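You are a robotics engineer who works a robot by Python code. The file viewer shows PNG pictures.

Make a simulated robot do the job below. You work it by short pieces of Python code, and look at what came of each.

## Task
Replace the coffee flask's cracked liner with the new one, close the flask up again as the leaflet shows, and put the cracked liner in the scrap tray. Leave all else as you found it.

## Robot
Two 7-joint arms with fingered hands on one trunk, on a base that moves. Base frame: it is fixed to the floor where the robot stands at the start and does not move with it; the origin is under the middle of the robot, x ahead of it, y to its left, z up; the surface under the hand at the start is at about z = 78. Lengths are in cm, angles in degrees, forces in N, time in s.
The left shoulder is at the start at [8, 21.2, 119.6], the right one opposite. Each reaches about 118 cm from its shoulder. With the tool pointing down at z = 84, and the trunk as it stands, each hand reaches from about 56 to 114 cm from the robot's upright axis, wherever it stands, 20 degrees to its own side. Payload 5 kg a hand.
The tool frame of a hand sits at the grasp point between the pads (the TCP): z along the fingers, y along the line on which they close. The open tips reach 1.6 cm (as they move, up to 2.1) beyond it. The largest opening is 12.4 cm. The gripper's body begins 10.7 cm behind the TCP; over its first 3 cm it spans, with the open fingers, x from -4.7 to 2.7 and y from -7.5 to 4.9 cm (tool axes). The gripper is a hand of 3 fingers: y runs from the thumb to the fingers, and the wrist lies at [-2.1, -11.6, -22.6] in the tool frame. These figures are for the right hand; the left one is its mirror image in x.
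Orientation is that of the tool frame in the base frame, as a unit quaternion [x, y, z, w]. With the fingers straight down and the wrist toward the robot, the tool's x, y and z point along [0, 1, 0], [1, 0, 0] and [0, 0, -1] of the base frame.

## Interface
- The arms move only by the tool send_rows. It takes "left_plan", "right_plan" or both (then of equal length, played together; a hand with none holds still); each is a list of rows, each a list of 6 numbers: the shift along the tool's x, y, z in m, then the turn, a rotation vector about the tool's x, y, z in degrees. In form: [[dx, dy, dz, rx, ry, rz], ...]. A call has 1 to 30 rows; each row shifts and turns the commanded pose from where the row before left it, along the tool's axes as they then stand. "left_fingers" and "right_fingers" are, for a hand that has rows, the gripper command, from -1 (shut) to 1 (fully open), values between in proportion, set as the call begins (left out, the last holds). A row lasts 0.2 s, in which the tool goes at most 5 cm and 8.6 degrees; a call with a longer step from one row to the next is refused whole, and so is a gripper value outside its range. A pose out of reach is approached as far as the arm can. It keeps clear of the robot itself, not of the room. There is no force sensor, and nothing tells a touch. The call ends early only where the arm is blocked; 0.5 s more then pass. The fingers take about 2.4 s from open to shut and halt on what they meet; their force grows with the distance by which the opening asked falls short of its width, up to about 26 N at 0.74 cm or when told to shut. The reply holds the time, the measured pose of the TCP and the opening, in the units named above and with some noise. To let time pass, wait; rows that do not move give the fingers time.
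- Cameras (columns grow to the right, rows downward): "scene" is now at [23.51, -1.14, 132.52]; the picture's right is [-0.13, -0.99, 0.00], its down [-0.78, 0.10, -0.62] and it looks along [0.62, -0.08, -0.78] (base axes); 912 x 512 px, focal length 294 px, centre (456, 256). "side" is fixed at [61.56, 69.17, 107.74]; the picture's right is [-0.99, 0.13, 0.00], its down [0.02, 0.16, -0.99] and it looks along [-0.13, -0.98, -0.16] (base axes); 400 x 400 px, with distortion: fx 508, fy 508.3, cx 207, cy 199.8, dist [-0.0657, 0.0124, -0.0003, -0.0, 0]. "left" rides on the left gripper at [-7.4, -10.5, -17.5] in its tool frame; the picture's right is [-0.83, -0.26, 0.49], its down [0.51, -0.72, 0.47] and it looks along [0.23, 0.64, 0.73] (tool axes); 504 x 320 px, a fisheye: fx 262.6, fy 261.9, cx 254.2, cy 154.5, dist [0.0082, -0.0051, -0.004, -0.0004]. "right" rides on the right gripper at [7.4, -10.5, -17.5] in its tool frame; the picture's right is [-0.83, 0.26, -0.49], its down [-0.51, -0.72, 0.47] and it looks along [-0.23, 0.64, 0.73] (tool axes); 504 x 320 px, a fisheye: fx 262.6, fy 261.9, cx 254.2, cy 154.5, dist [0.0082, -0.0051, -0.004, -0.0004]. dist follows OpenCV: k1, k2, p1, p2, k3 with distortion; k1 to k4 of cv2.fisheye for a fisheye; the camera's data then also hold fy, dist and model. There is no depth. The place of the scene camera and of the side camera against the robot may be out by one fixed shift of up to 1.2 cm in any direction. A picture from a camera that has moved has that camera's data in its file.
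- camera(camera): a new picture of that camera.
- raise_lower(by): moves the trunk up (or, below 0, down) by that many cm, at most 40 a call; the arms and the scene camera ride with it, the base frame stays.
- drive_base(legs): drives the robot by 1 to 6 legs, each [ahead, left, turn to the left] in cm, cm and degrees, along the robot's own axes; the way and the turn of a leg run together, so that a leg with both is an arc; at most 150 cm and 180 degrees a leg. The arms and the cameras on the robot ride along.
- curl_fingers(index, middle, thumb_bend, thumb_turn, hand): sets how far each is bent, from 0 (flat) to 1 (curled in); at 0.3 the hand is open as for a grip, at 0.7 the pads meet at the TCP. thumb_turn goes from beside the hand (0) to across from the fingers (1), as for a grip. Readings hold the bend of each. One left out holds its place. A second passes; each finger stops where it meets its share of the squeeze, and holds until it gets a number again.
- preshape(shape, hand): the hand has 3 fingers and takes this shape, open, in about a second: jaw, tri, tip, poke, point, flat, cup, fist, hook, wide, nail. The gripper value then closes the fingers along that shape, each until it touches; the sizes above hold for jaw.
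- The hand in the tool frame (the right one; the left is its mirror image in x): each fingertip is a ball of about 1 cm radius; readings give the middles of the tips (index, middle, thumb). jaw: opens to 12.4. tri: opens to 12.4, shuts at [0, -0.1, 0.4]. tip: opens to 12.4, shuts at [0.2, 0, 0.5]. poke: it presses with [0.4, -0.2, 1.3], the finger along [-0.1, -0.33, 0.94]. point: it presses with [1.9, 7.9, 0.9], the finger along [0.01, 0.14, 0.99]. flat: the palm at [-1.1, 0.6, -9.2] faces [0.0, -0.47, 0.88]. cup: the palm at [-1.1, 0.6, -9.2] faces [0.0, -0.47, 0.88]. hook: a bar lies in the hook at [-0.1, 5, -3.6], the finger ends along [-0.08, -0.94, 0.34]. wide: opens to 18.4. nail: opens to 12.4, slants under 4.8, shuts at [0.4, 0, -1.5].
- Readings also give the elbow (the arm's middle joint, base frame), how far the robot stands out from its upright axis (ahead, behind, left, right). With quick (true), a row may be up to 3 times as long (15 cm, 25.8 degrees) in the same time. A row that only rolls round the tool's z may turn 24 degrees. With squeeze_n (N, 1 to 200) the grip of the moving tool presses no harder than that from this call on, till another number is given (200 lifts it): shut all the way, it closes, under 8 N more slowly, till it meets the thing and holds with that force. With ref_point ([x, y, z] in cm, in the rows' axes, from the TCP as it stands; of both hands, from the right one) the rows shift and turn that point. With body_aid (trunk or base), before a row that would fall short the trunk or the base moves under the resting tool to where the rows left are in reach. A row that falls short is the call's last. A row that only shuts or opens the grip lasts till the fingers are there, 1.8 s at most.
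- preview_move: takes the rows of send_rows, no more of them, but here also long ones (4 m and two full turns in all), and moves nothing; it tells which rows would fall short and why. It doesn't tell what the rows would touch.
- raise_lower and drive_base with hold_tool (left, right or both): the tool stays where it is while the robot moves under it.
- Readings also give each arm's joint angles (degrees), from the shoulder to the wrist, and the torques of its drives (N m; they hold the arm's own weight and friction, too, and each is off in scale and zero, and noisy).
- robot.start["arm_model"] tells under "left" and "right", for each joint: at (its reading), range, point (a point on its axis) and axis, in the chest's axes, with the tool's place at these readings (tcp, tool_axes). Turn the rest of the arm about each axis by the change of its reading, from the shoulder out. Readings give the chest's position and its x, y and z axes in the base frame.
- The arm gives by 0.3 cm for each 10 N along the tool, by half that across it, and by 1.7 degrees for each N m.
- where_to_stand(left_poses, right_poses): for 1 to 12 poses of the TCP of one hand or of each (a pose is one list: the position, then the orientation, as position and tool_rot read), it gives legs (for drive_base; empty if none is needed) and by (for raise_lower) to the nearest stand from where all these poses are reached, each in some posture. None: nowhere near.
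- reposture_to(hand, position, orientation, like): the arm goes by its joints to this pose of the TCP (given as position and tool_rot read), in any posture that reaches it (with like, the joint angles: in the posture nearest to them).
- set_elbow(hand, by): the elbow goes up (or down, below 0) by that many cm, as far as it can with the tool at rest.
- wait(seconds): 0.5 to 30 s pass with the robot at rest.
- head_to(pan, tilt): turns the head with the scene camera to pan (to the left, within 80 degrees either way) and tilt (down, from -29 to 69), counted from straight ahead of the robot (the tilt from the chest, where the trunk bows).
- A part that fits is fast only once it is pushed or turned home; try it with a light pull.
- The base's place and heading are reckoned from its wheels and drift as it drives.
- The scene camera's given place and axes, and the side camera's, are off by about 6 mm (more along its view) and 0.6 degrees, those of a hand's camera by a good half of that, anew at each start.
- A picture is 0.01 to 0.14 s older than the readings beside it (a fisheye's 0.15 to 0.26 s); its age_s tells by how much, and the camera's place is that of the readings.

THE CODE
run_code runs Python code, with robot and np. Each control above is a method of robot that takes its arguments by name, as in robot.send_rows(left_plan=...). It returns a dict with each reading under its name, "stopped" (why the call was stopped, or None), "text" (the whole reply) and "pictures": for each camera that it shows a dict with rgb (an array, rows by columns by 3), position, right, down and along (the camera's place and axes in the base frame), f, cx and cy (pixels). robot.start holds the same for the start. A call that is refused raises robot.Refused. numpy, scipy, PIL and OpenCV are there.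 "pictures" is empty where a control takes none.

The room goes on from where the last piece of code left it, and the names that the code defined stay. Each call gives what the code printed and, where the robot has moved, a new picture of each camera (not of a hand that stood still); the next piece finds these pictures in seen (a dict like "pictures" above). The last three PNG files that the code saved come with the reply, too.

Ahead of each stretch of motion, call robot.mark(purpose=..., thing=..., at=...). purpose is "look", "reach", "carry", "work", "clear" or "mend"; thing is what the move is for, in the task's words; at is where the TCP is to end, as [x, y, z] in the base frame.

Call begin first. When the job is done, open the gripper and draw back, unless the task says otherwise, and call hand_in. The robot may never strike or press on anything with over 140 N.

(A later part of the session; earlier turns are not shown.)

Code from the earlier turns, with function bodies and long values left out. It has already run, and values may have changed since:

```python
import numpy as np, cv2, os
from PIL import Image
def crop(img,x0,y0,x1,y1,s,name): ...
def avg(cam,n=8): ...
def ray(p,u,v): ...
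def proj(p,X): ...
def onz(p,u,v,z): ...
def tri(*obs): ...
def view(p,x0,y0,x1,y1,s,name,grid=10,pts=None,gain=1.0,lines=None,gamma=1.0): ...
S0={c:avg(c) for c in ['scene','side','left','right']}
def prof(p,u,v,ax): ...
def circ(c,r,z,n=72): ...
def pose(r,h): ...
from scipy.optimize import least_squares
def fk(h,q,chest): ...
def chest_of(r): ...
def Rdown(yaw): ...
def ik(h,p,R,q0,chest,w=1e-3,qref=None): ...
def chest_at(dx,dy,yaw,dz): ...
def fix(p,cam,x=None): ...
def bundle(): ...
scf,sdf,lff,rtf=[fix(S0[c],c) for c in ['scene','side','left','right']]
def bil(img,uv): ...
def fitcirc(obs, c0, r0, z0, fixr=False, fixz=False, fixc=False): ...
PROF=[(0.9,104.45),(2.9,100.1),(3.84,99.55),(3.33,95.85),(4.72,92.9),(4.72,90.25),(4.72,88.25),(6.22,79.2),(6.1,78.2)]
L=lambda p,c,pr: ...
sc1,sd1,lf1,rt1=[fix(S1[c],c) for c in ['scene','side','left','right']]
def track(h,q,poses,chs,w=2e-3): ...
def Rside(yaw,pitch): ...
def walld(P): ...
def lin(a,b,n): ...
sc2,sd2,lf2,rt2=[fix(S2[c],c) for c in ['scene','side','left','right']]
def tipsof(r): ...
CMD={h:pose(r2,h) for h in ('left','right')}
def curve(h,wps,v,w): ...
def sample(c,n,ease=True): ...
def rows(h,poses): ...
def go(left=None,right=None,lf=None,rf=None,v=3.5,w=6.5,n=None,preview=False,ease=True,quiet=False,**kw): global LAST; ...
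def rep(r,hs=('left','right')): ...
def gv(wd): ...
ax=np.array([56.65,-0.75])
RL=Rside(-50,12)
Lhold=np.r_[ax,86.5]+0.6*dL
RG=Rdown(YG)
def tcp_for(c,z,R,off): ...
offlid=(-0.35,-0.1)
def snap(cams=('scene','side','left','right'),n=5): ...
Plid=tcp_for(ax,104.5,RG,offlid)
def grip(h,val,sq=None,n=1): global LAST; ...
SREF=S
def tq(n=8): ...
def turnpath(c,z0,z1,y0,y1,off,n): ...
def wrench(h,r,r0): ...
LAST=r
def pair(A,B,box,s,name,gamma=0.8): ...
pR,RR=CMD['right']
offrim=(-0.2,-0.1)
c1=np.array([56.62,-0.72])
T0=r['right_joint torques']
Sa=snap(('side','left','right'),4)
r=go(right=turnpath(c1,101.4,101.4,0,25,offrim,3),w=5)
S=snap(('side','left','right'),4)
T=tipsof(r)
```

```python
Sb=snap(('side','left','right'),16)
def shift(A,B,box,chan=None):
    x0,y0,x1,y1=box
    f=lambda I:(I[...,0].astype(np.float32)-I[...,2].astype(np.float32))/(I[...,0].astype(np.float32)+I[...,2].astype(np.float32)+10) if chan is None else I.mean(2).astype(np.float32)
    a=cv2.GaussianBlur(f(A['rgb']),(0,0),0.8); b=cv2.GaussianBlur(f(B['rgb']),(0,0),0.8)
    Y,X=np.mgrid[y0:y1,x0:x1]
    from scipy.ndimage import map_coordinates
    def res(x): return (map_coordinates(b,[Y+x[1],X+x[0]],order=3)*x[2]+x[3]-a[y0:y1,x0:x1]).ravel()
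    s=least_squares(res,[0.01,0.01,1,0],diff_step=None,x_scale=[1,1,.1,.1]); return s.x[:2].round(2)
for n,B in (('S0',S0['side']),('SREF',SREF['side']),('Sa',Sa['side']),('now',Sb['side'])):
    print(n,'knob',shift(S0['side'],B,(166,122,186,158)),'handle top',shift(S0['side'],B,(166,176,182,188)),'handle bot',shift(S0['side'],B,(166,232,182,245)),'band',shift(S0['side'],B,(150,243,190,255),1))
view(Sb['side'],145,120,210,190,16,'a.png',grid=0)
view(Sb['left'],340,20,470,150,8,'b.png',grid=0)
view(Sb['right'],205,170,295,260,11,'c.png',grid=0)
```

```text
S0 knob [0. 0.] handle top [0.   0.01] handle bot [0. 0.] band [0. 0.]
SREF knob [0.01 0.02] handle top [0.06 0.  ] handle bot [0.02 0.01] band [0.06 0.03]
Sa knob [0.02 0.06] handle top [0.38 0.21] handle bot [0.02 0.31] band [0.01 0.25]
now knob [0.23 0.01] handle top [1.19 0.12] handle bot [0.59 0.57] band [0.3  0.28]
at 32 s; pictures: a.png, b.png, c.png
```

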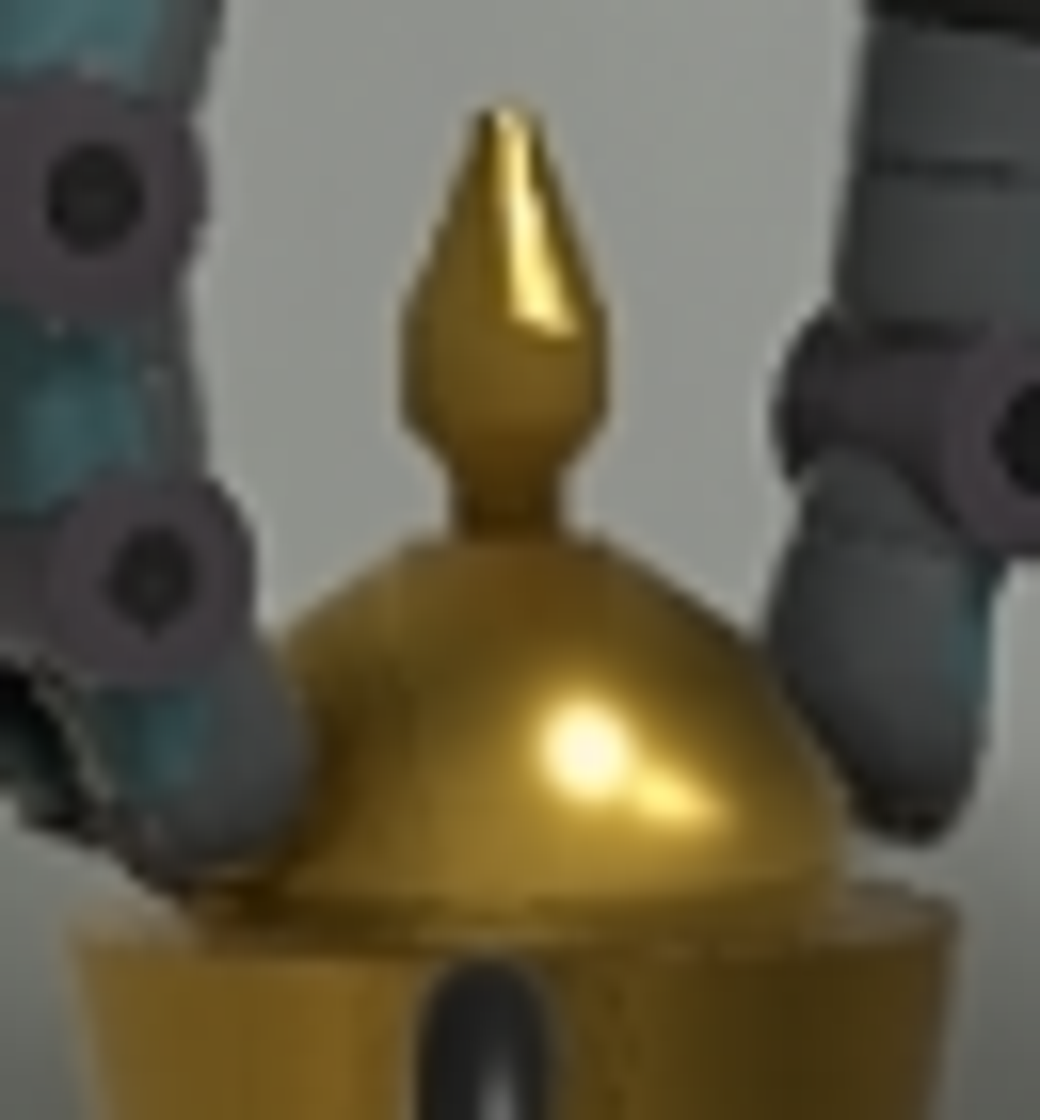

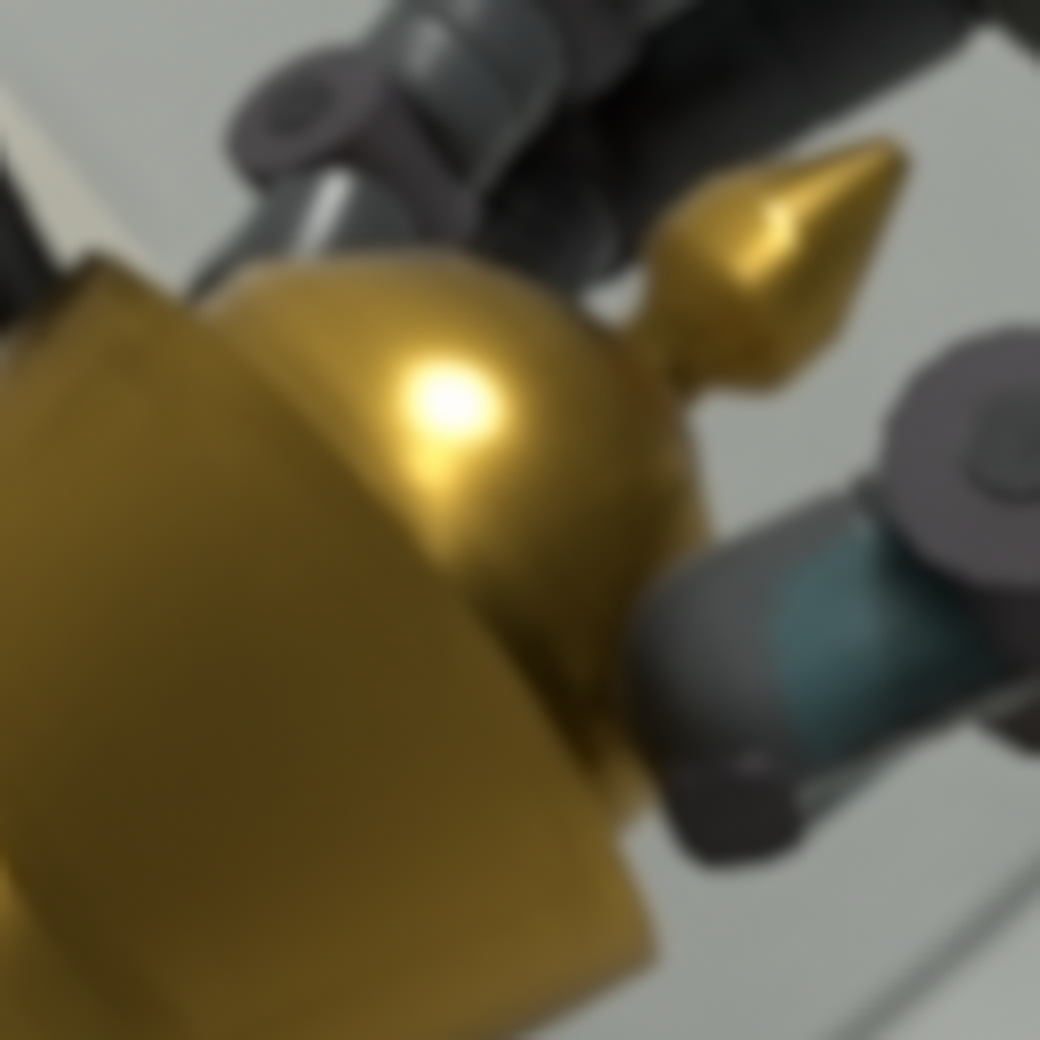

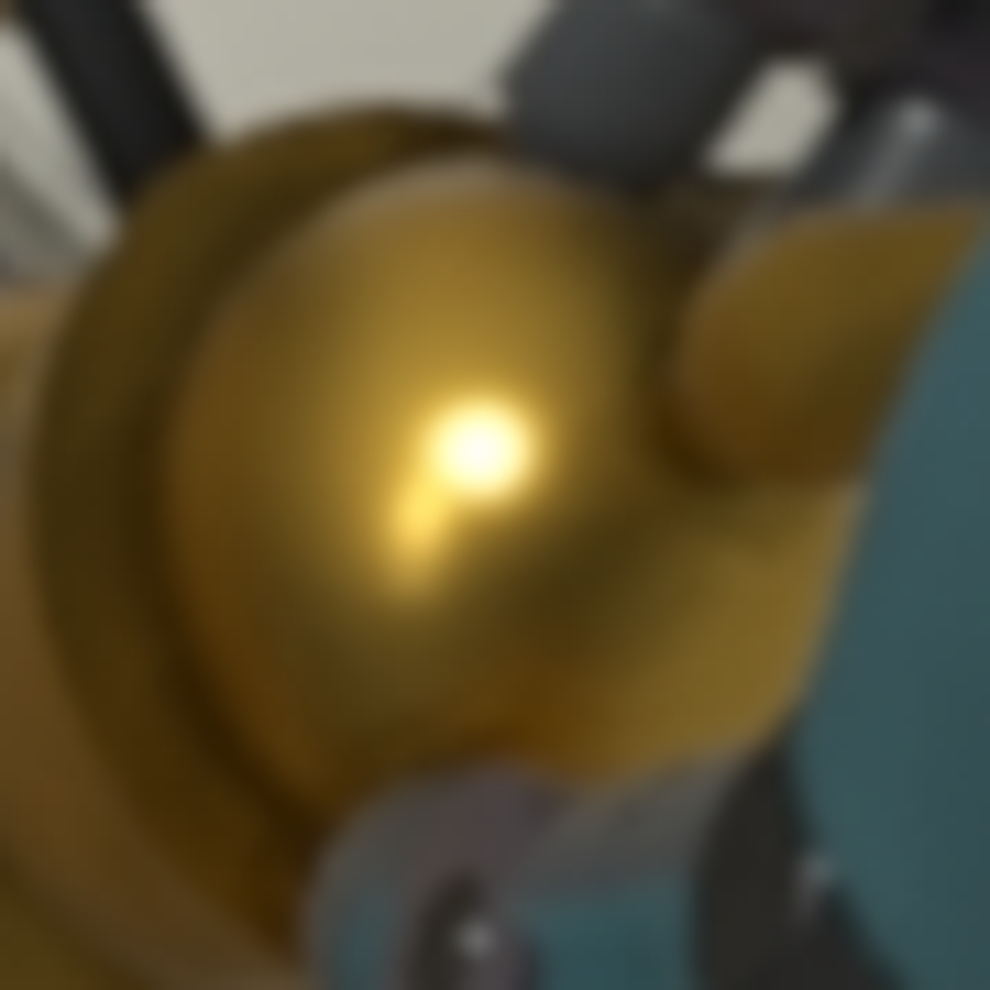

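```python
BL=np.array([66.4,27.7,78.3]); BR=np.array([70.5,-14.1,78.3])
TR,e=tri((scf,475.8,102),(sc1,466.3,154.5),(sc2,505,151.8),(rt2,232,137)); print(TR,e)
ex=(BR-BL)/np.linalg.norm(BR-BL); ey=TR-BR; ey-=ex*(ey@ex); H=np.linalg.norm(ey); ey/=H; W=np.linalg.norm(BR-BL); print(W,H)
def rect(p,u0,u1,v0,v1,s=40):
    U,V=np.meshgrid(np.arange(u0,u1,1/s),np.arange(v1,v0,-1/s))
    X=BL+U.reshape(-1,1)*ex+V.reshape(-1,1)*ey
    uv=proj(p,X).astype(np.float32)
    return cv2.remap(p['rgb'],uv[:,0].reshape(U.shape),uv[:,1].reshape(U.shape),cv2.INTER_CUBIC)
def nrm(a): 
    a=a.astype(float); w=np.percentile(a.reshape(-1,3),85,axis=0); return np.clip(a/w*235,0,255).astype(np.uint8)
ims=[nrm(rect(p,2,11,3,13)) for p in (scf,lff,sdf,Sb['left'])]
ims2=[nrm(rect(p,32,41,16,26)) for p in (scf,lff,rtf,rt1)]
ims3=[nrm(rect(p,12,21,15,25)) for p in (scf,lff,rt2,Sb['right'])]
Image.fromarray(np.concatenate([np.concatenate(x,1) for x in (ims,ims2,ims3)],0)).save('a.png')
```

```text
[ 85.34735279 -12.6367709  104.33796074] [0.05, 0.05, 0.04, 0.04]
42.000595233877334 30.009336485600453
at 32 s; pictures: a.png
```

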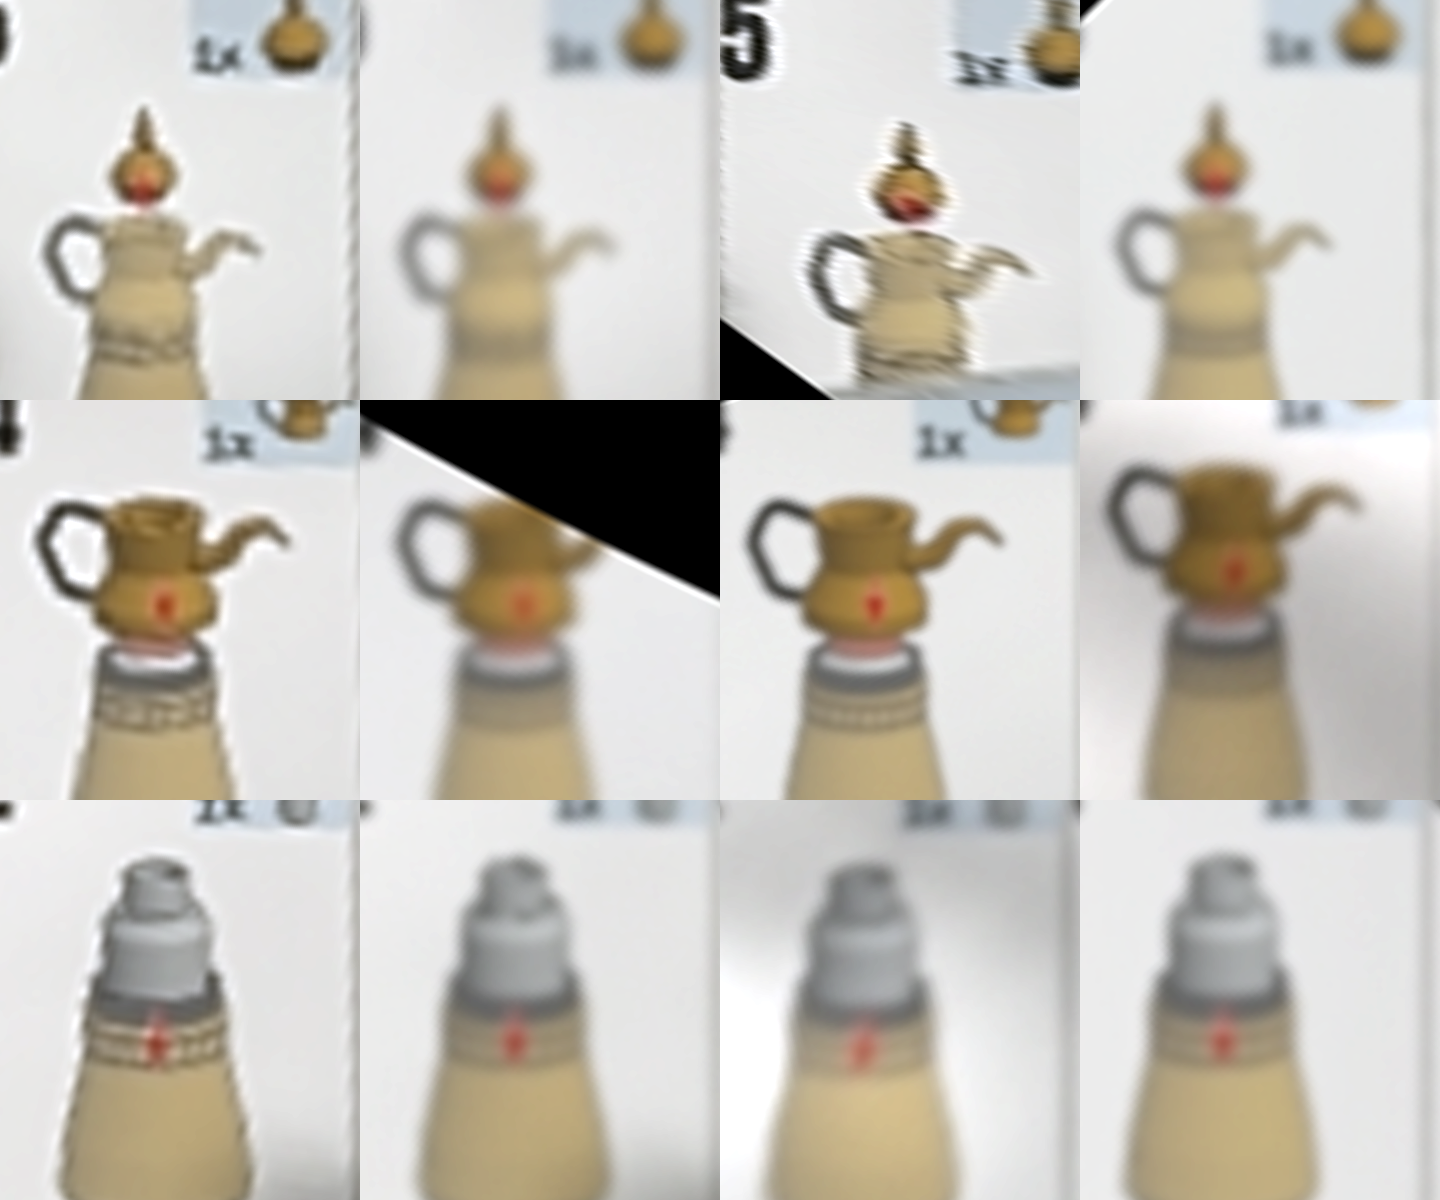

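```python
r=go(right=[(tcp_for(c1,101.1,Rdown(25),offrim),Rdown(25))],n=2,rf=-1); print(r['right_fingertips'])
Sa=snap(('side','left'),8)
r=go(right=turnpath(c1,101.1,101.1,25,55,offrim,3),w=6); rep(r,['left']); print(r['right_fingertips'],r['left_fingertips'],r['stands out'])
S=snap(('side','left','right'),8); T=tipsof(r)
for n,B in (('before',Sa['side']),('now',S['side'])):
    print(n,'knob',shift(S0['side'],B,(166,122,186,150)),'handle top',shift(S0['side'],B,(166,178,182,188)),'handle bot',shift(S0['side'],B,(166,232,182,245)),'band',shift(S0['side'],B,(150,243,190,255),1))
pair(Sa['side'],S['side'],(125,115,230,300),6,'a.png')
pair(Sa['left'],S['left'],(220,0,504,260),3,'b.png')
```

```text
t 32.2 right p [ 56.66  -0.47 101.73] err [0.03 0.03 0.63] rot [-0.  -0.3 -0.3] w 4.63 elbow [20.7, -31.36, 97.7] q [31.9, 27.8, -22.9, 127.7, 31.7, -94.3, 16.7] tq [12.88, 5.55, 6.82, 3.93, 0.51, -0.06, -0.37]
[[0.88, 3.31, 0.55], [-1.62, 3.09, 0.41], [-0.03, -3.59, 0.46]]
t 34.1 right p [ 56.57  -0.5  101.54] err [0.06 0.02 0.44] rot [ 0.1 -0.4 -0.4] w 4.67 elbow [21.64, -34.31, 100.71] q [35.0, 32.1, -22.4, 121.2, 54.9, -88.3, -10.1] tq [14.76, 7.18, 7.62, 4.89, 1.17, -1.19, -0.28]
t 34.1 left p [56.96 -1.15 86.35] err [-0.08  0.06  0.  ] rot [ 0.1 -0.1  0.2] w 9.14 elbow [-4.46, 31.94, 89.2] q [-0.3, 2.2, -32.1, 104.4, -58.3, -24.0, 138.0] tq [9.23, -10.16, 0.89, 16.5, -0.49, 0.06, -0.1]
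[[0.8, 3.47, 0.51], [-1.56, 3.0, 0.45], [-0.03, -3.59, 0.46]] [[-0.89, 5.4, 0.49], [1.56, 6.11, 0.44], [-0.07, -5.41, 0.37]] [63.5, 26.0, 29.3, 54.5]
before knob [0.1 0. ] handle top [1.16 0.18] handle bot [0.3  0.23] band [0.42 0.44]
now knob [1.46 0.03] handle top [1.79 0.41] handle bot [0.77 0.04] band [0.69 0.16]
at 34 s; pictures: scene, right, side, a.png, b.png
```

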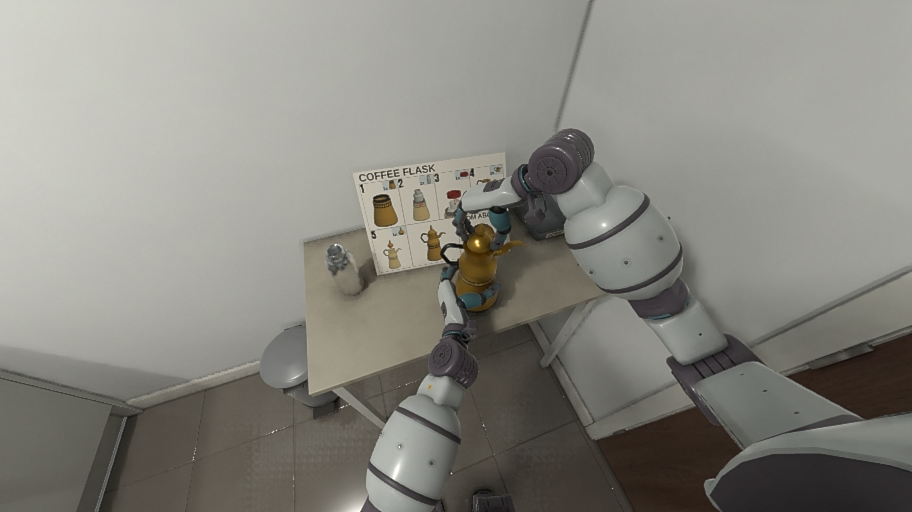

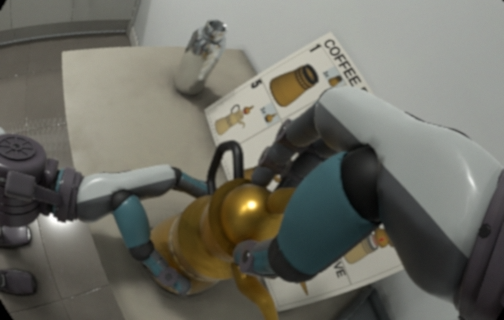

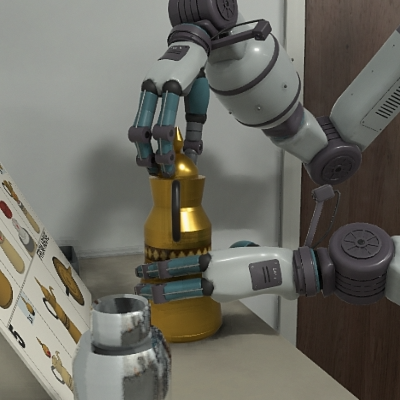

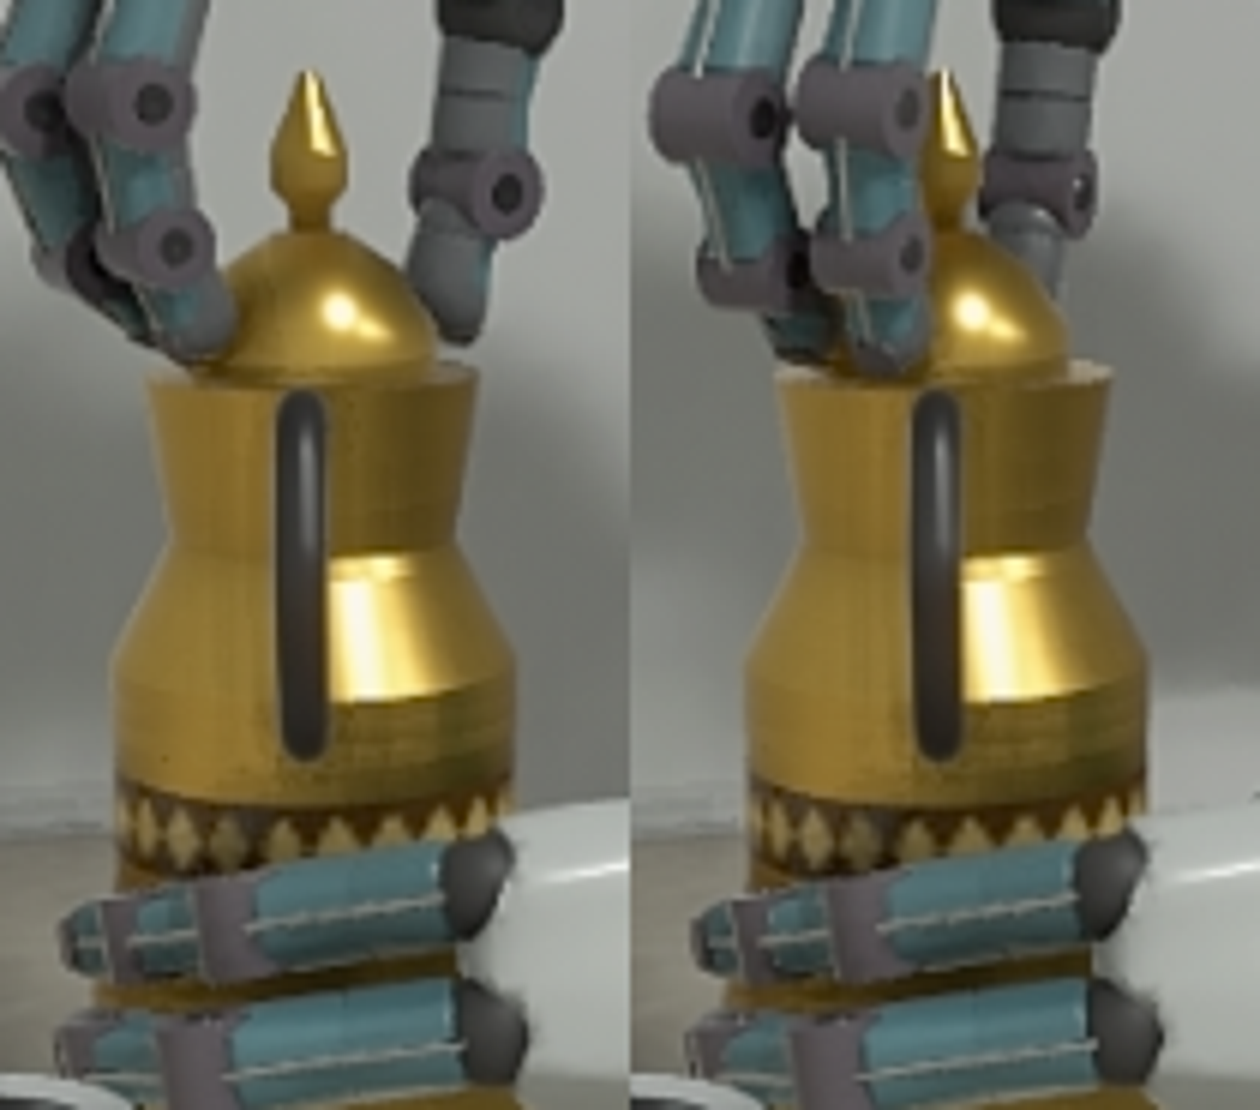

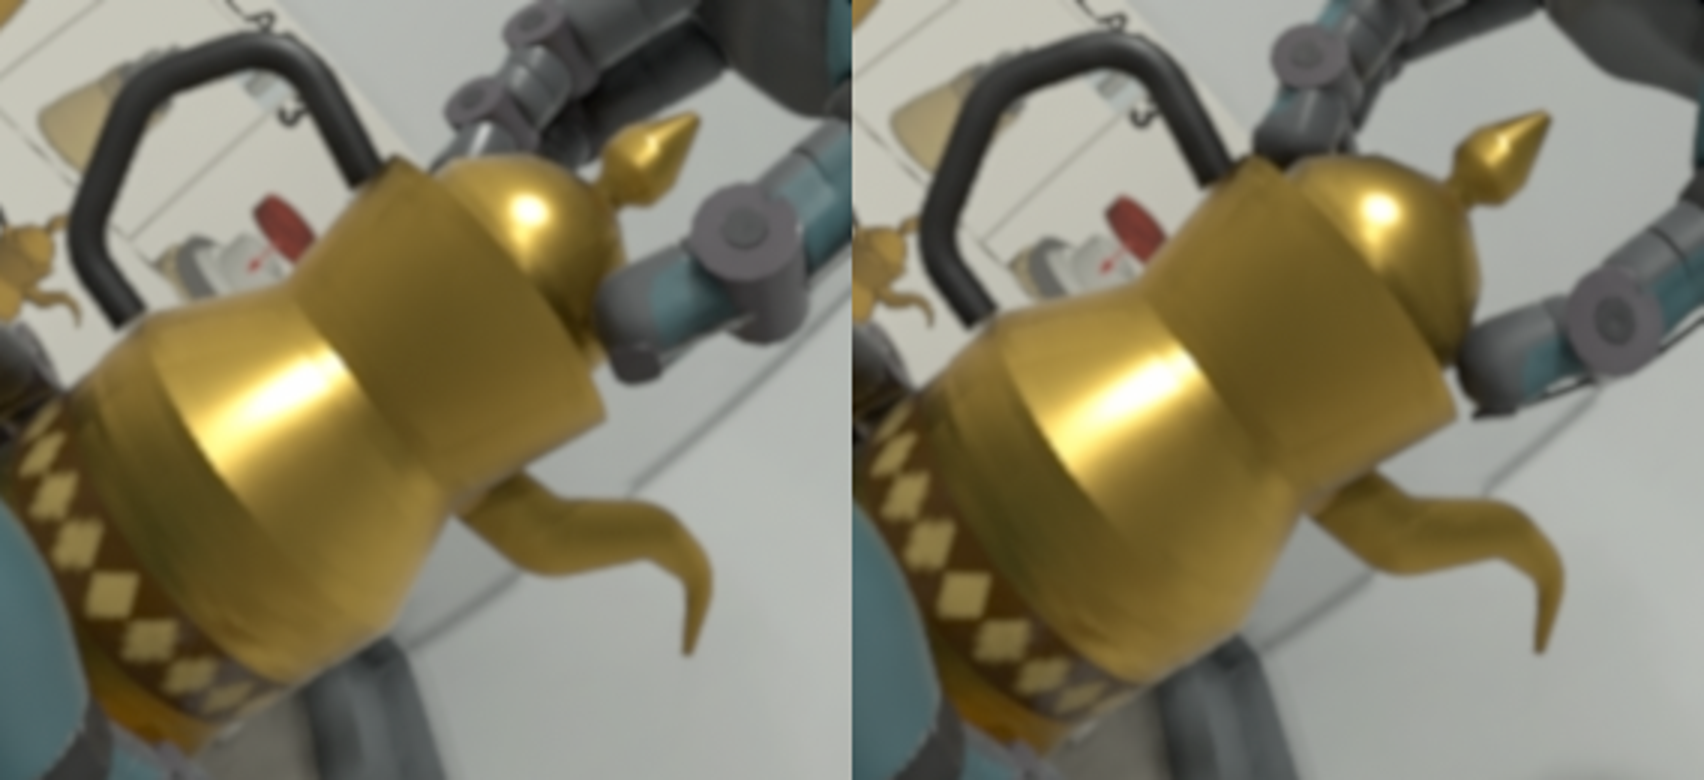

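```python
c1=np.array([56.6,-0.7])
Plid=tcp_for(c1,104.05,RG,offlid)
robot.mark(purpose='reach',thing='lid of the coffee flask (its knob)',at=Plid.round(1).tolist())
r=go(right=[(tcp_for(c1,101.4,Rdown(55),offrim),Rdown(55))],n=2,rf=gv(6.2),quiet=True)
r=go(right=[(tcp_for(c1,103.2,Rdown(48),offrim),Rdown(48)),(Plid,RG)],w=7.5)
r=grip('right',-1); T0=r['right_joint torques']; rep(r,['left'])
Sa=S=snap(('side','left','right'),4); T=tipsof(r)
view(S['side'],130,100,230,220,8,'a.png',lines=L(S['side'],ax,PROF),pts=proj(S['side'],T),gamma=0.8)
view(S['left'],340,0,504,150,6,'b.png',grid=0,gamma=0.8)
```

```text
t 37.3 right p [ 56.52  -0.38 104.13] err [-0.09 -0.04  0.08] rot [ 0.1 -0.1  0.1] w 6.21 elbow [22.45, -30.4, 98.32] q [34.3, 26.6, -24.4, 129.8, 26.6, -100.6, 26.0] tq [22.65, 4.33, 9.35, 6.89, -0.34, 1.23, -0.17]
t 40.2 right p [ 56.56  -0.4  104.15] err [-0.05 -0.06  0.1 ] rot [-0.2 -0.7 -0. ] w 0.71 elbow [22.34, -30.3, 98.38] q [34.2, 26.7, -24.6, 130.1, 25.8, -100.3, 26.1] tq [19.12, 2.78, 9.48, 5.78, -0.08, 0.84, 0.12]
[[0.86, 1.22, 0.42], [-1.51, 1.18, 0.44], [0.0, -1.64, 0.33]] [0.69, 0.69, 0.67, 1.0]
t 40.2 left p [56.99 -1.14 86.37] err [-0.05  0.07  0.02] rot [ 0.1 -0.2 -0.1] w 9.14 elbow [-3.74, 32.11, 89.19] q [0.0, 2.6, -32.4, 104.5, -57.7, -24.0, 137.9] tq [10.09, -8.05, 0.52, 16.26, -0.43, 0.05, -0.01]
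at 40 s; pictures: scene, right, side, a.png, b.png
```

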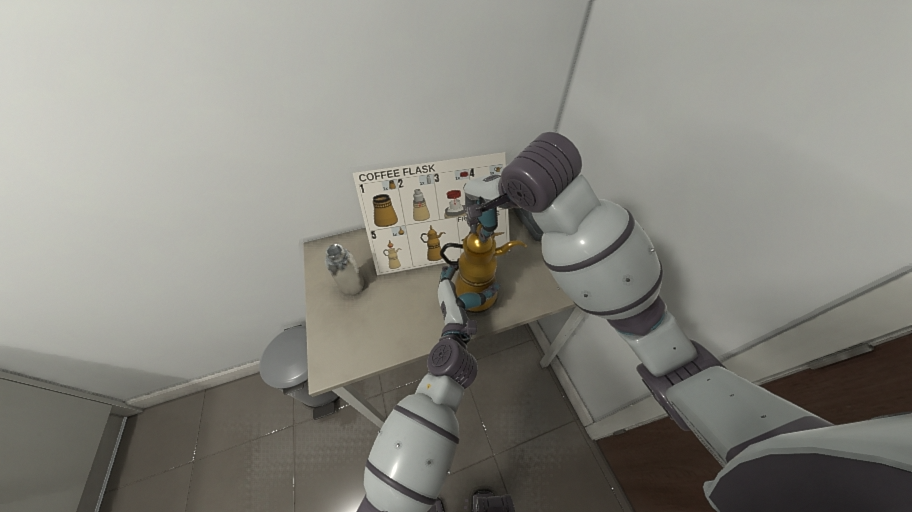

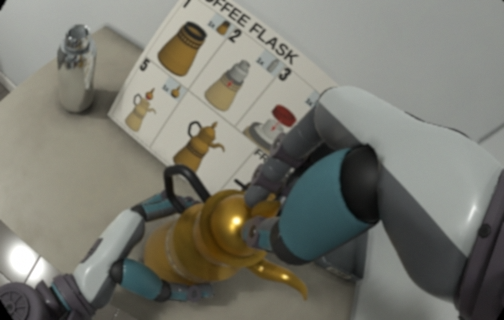

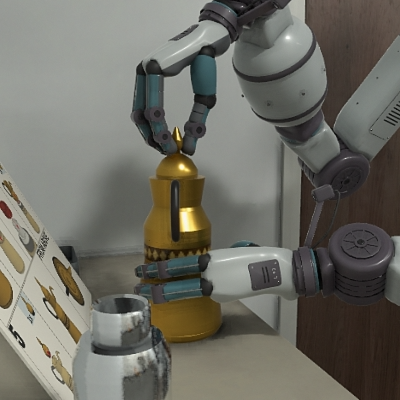

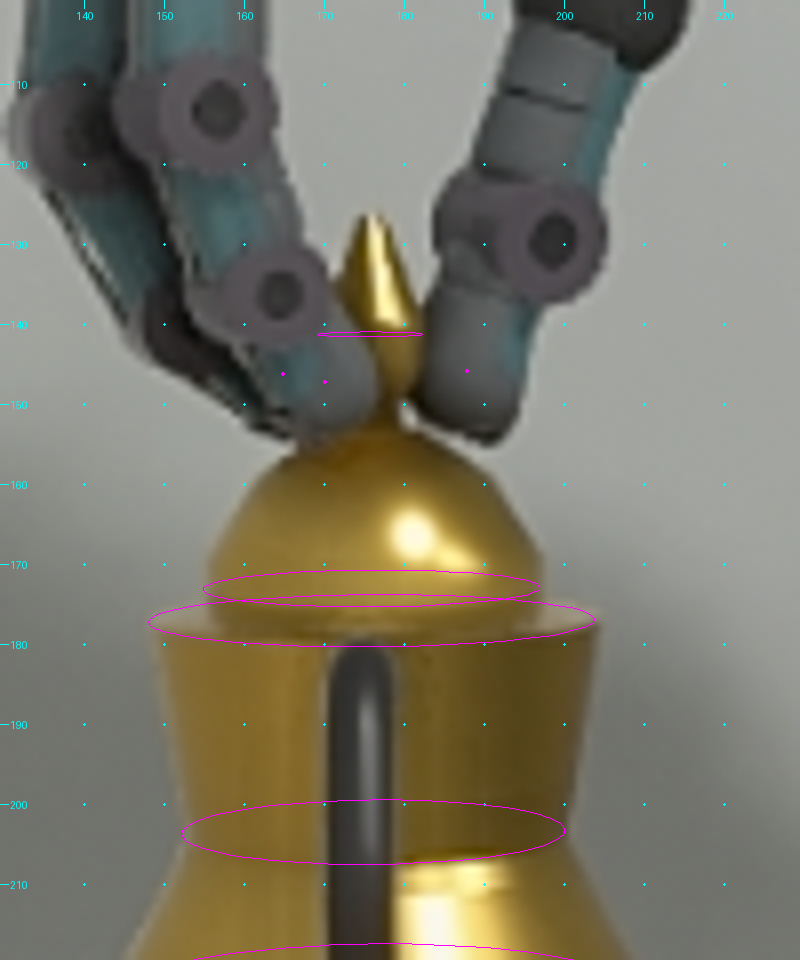

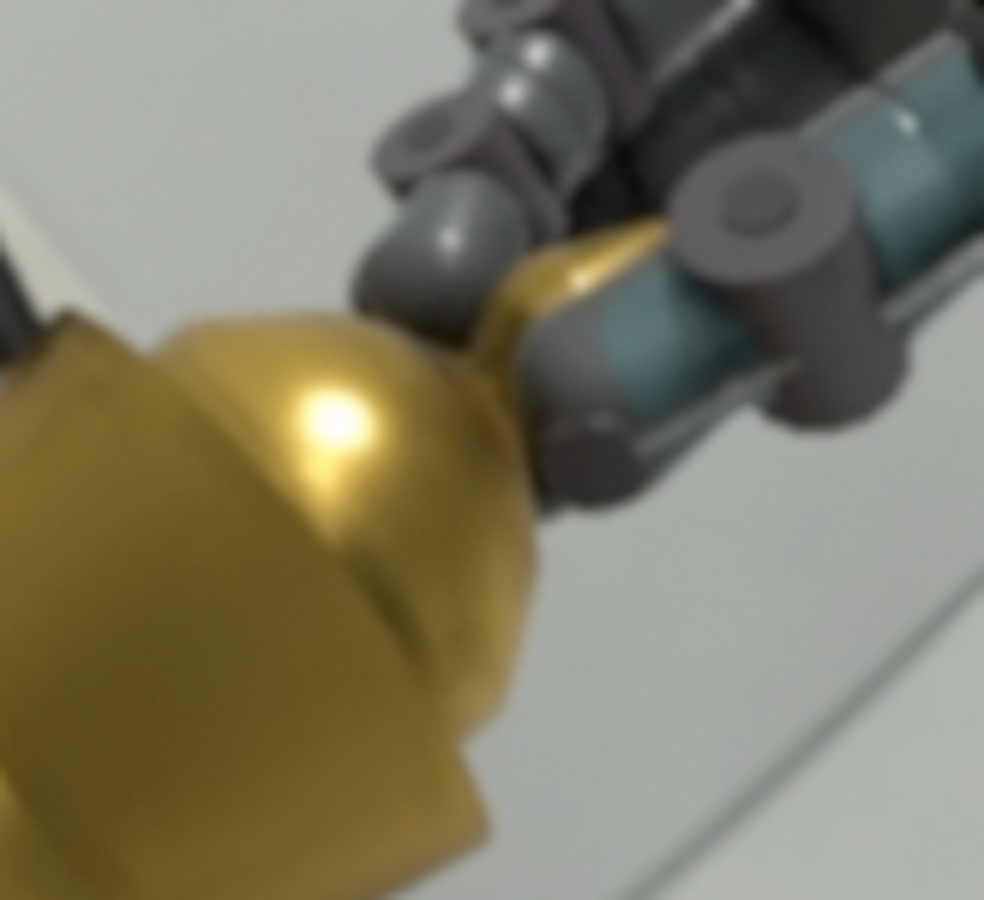

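```python
robot.mark(purpose='work',thing='lid of the coffee flask (pull it off)',at=(Plid+[0,0,2]).round(1).tolist())
def lag(r,h='right'): return float(CMD[h][0][2]-r[h+'_position'][2])
for up,dn in [(0.7,0.4),(1.3,0.75),(1.7,1.05)]:
    r=go(right=[(Plid+[0,0,up],RG)],left=[(Lhold+[0,0,-dn],RL)],n=2); print('lag',round(lag(r),2),r['right_fingertips'])
    if lag(r)<0.12: break
S=snap(('side','left'),4); T=tipsof(r)
pair(Sa['side'],S['side'],(125,100,230,300),6,'a.png')
pair(Sa['left'],S['left'],(220,0,504,260),3,'b.png')
```

```text
t 41.1 left p [57.07 -1.12 86.43] err [0.03 0.09 0.33] rot [-0.  -0.2 -0.1] w 9.15 elbow [-3.79, 32.03, 88.93] q [0.1, 2.7, -32.4, 104.5, -57.4, -24.0, 137.8] tq [6.58, -7.2, -1.96, 12.85, -0.27, -0.1, -0.35]
t 41.1 right p [ 56.65  -0.45 104.21] err [ 0.04 -0.11 -0.54] rot [-0.1 -0.1  0.1] w 0.55 elbow [22.52, -30.5, 98.44] q [34.7, 26.6, -24.5, 129.8, 26.4, -100.9, 26.0] tq [29.31, 2.22, 13.7, 10.1, -0.81, 3.36, 0.23]
lag 0.54 [[0.8, 1.38, 0.5], [-1.59, 0.72, 0.27], [-0.09, -1.36, 0.28]]
t 42.0 left p [57.07 -1.25 86.42] err [ 0.03 -0.04  0.67] rot [-0.1 -0.3 -0.1] w 9.15 elbow [-3.82, 31.98, 88.86] q [0.0, 2.3, -32.1, 104.3, -58.0, -23.5, 138.1] tq [0.35, -4.93, -0.61, 6.81, 0.01, -1.4, -0.62]
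t 42.0 right p [ 56.71  -0.52 104.43] err [ 0.1  -0.18 -0.92] rot [ 0.  -0.2 -0. ] w 0.49 elbow [22.95, -30.37, 98.34] q [35.0, 26.4, -24.5, 129.8, 26.5, -101.4, 26.2] tq [35.98, 2.58, 14.51, 12.99, -1.35, 4.39, 0.54]
lag 0.92 [[0.98, 1.49, 0.47], [-1.52, 0.71, 0.46], [-0.02, -1.31, 0.28]]
t 42.9 left p [57.24 -1.11 86.13] err [0.2  0.1  0.68] rot [-0.  -0.5 -0.3] w 9.1 elbow [-3.94, 31.78, 88.57] q [-0.2, 2.1, -31.8, 103.9, -58.7, -22.8, 138.4] tq [0.23, -3.83, -1.08, 5.34, 0.24, -1.72, -0.64]
t 42.9 right p [ 56.54  -0.61 104.92] err [-0.07 -0.27 -0.83] rot [-0.1 -0.1  0.1] w 0.21 elbow [23.31, -29.95, 98.73] q [35.3, 26.3, -24.2, 130.0, 26.9, -101.8, 26.2] tq [34.77, 2.04, 15.91, 11.79, -1.26, 4.27, 0.18]
lag 0.83 [[0.99, 1.54, 0.61], [-1.58, 0.68, 0.45], [-0.14, -1.17, 0.17]]
at 43 s; pictures: scene, right, side, a.png, b.png
```

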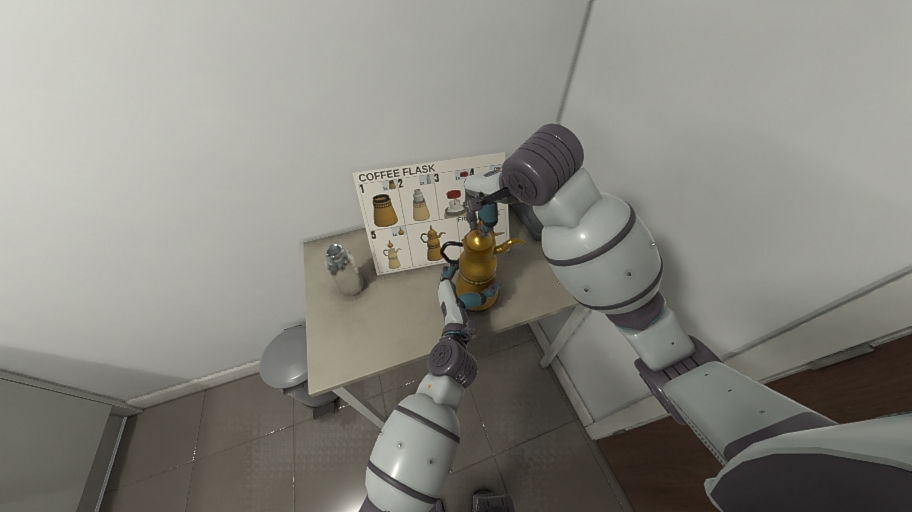

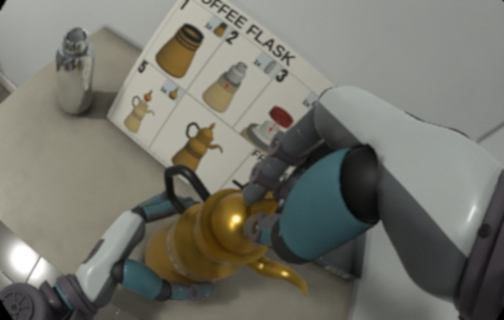

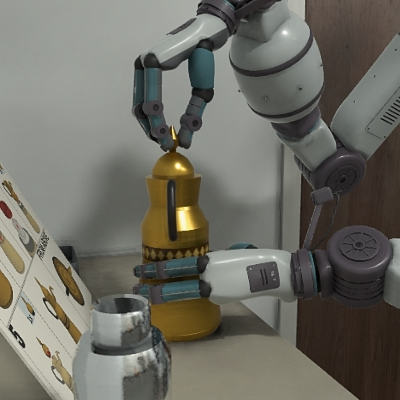

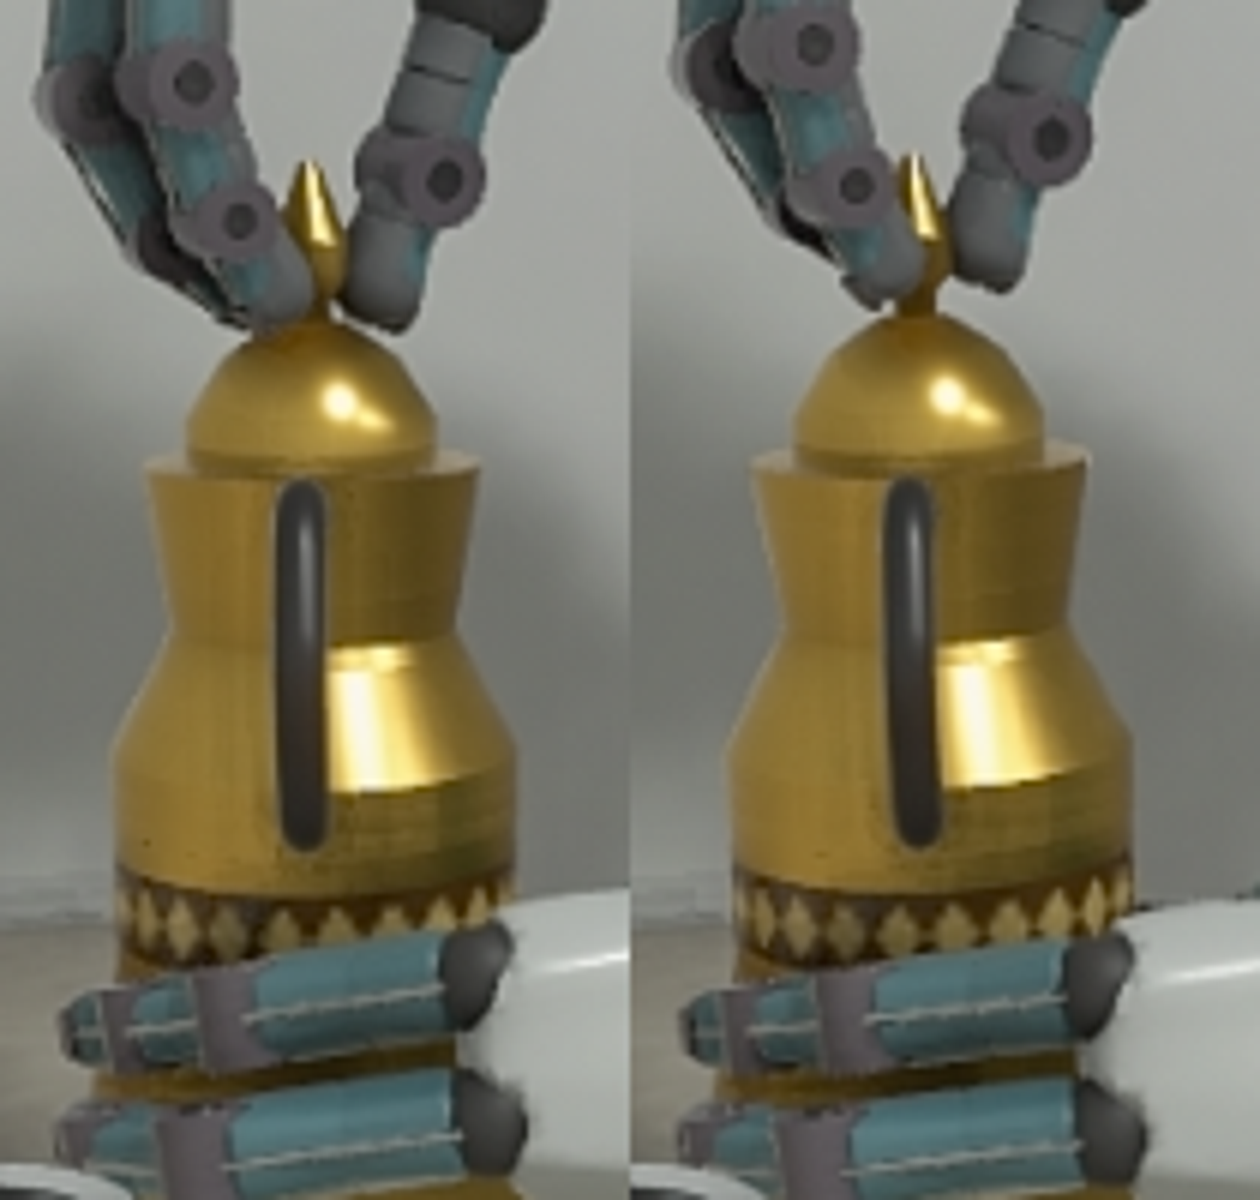

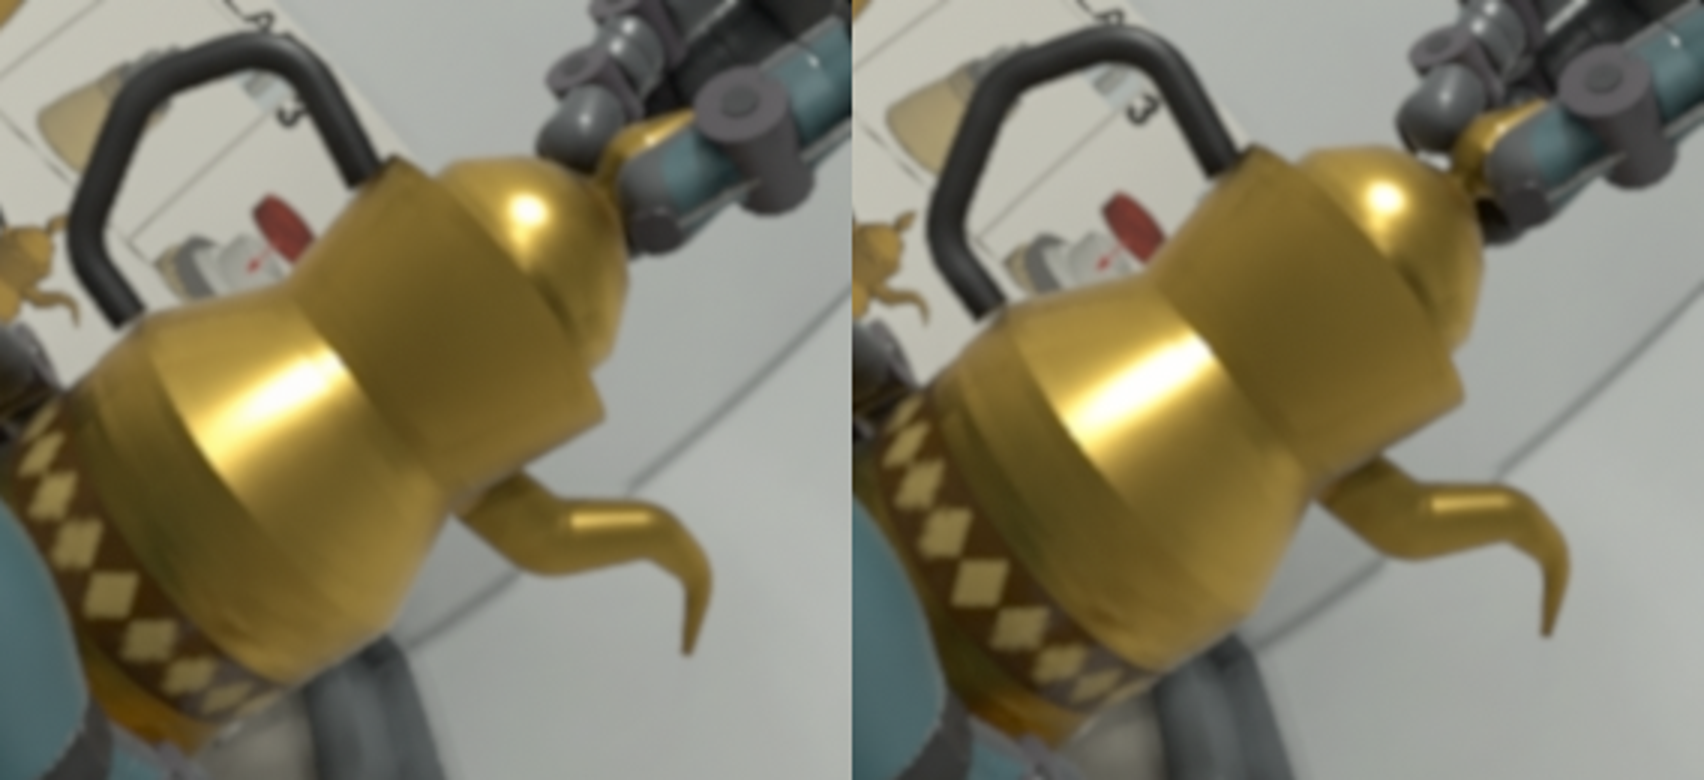

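```python
r=go(right=[(Plid+[0,0,0.7],RG)],left=[(Lhold+[0,0,-0.3],RL)],n=2)
Sc=snap(('side','left','right'),12)
def edgez(p,pts_dir):
    pass
up=np.diff(proj(SREF['left'],[[56.65,-.7,100],[56.65,-.7,101]]),axis=0)[0]; print('px per cm up',up)
for n,B in (('Sb(55deg)',Sb),('Sa(85deg)',Sa),('now',Sc)):
    A=SREF['left']; B=B['left']
    print(n,'domeL',shift(A,B,(366,46,386,58)),'domeR',shift(A,B,(420,95,434,122)),'rimL',shift(A,B,(346,48,360,58)),'rimR',shift(A,B,(410,130,428,150)),'waistR',shift(A,B,(385,148,408,158)))
pair(SREF['left'],Sc['left'],(335,30,455,160),6,'a.png')
pair(S0['side'],Sc['side'],(145,120,210,190),11,'b.png')
```

```text
t 43.8 left p [57.12 -1.25 86.23] err [ 0.08 -0.04  0.03] rot [ 0.1 -0.3 -0.3] w 9.11 elbow [-3.85, 32.32, 88.95] q [0.1, 2.5, -32.2, 104.2, -57.3, -23.6, 137.5] tq [5.1, -7.29, -1.47, 14.5, -0.25, -0.02, -0.21]
t 43.8 right p [ 56.56  -0.28 104.91] err [-0.05  0.06  0.16] rot [ 0.1 -0.4  0.1] w 0.21 elbow [22.85, -29.97, 98.89] q [34.9, 26.5, -24.3, 130.2, 26.7, -101.2, 26.2] tq [23.39, 2.24, 9.73, 7.71, -0.77, 2.08, 0.11]
px per cm up [10.56083956 -8.79707765]
Sb(55deg) domeL [-0.45 -0.55] domeR [-1.58  8.5 ] rimL [ 0.12 -0.12] rimR [ 0.74 -0.18] waistR [0.11 0.01]
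Sa(85deg) domeL [-0.01 -0.17] domeR [0.04 0.  ] rimL [ 0.07 -0.02] rimR [ 0.29 -0.12] waistR [ 0.04 -0.  ]
now domeL [-0.08 -1.81] domeR [-0.35 -1.1 ] rimL [ 0.06 -0.04] rimR [ 0.89 -4.35] waistR [ 0.13 -3.53]
at 44 s; pictures: scene, side, a.png, b.png
```

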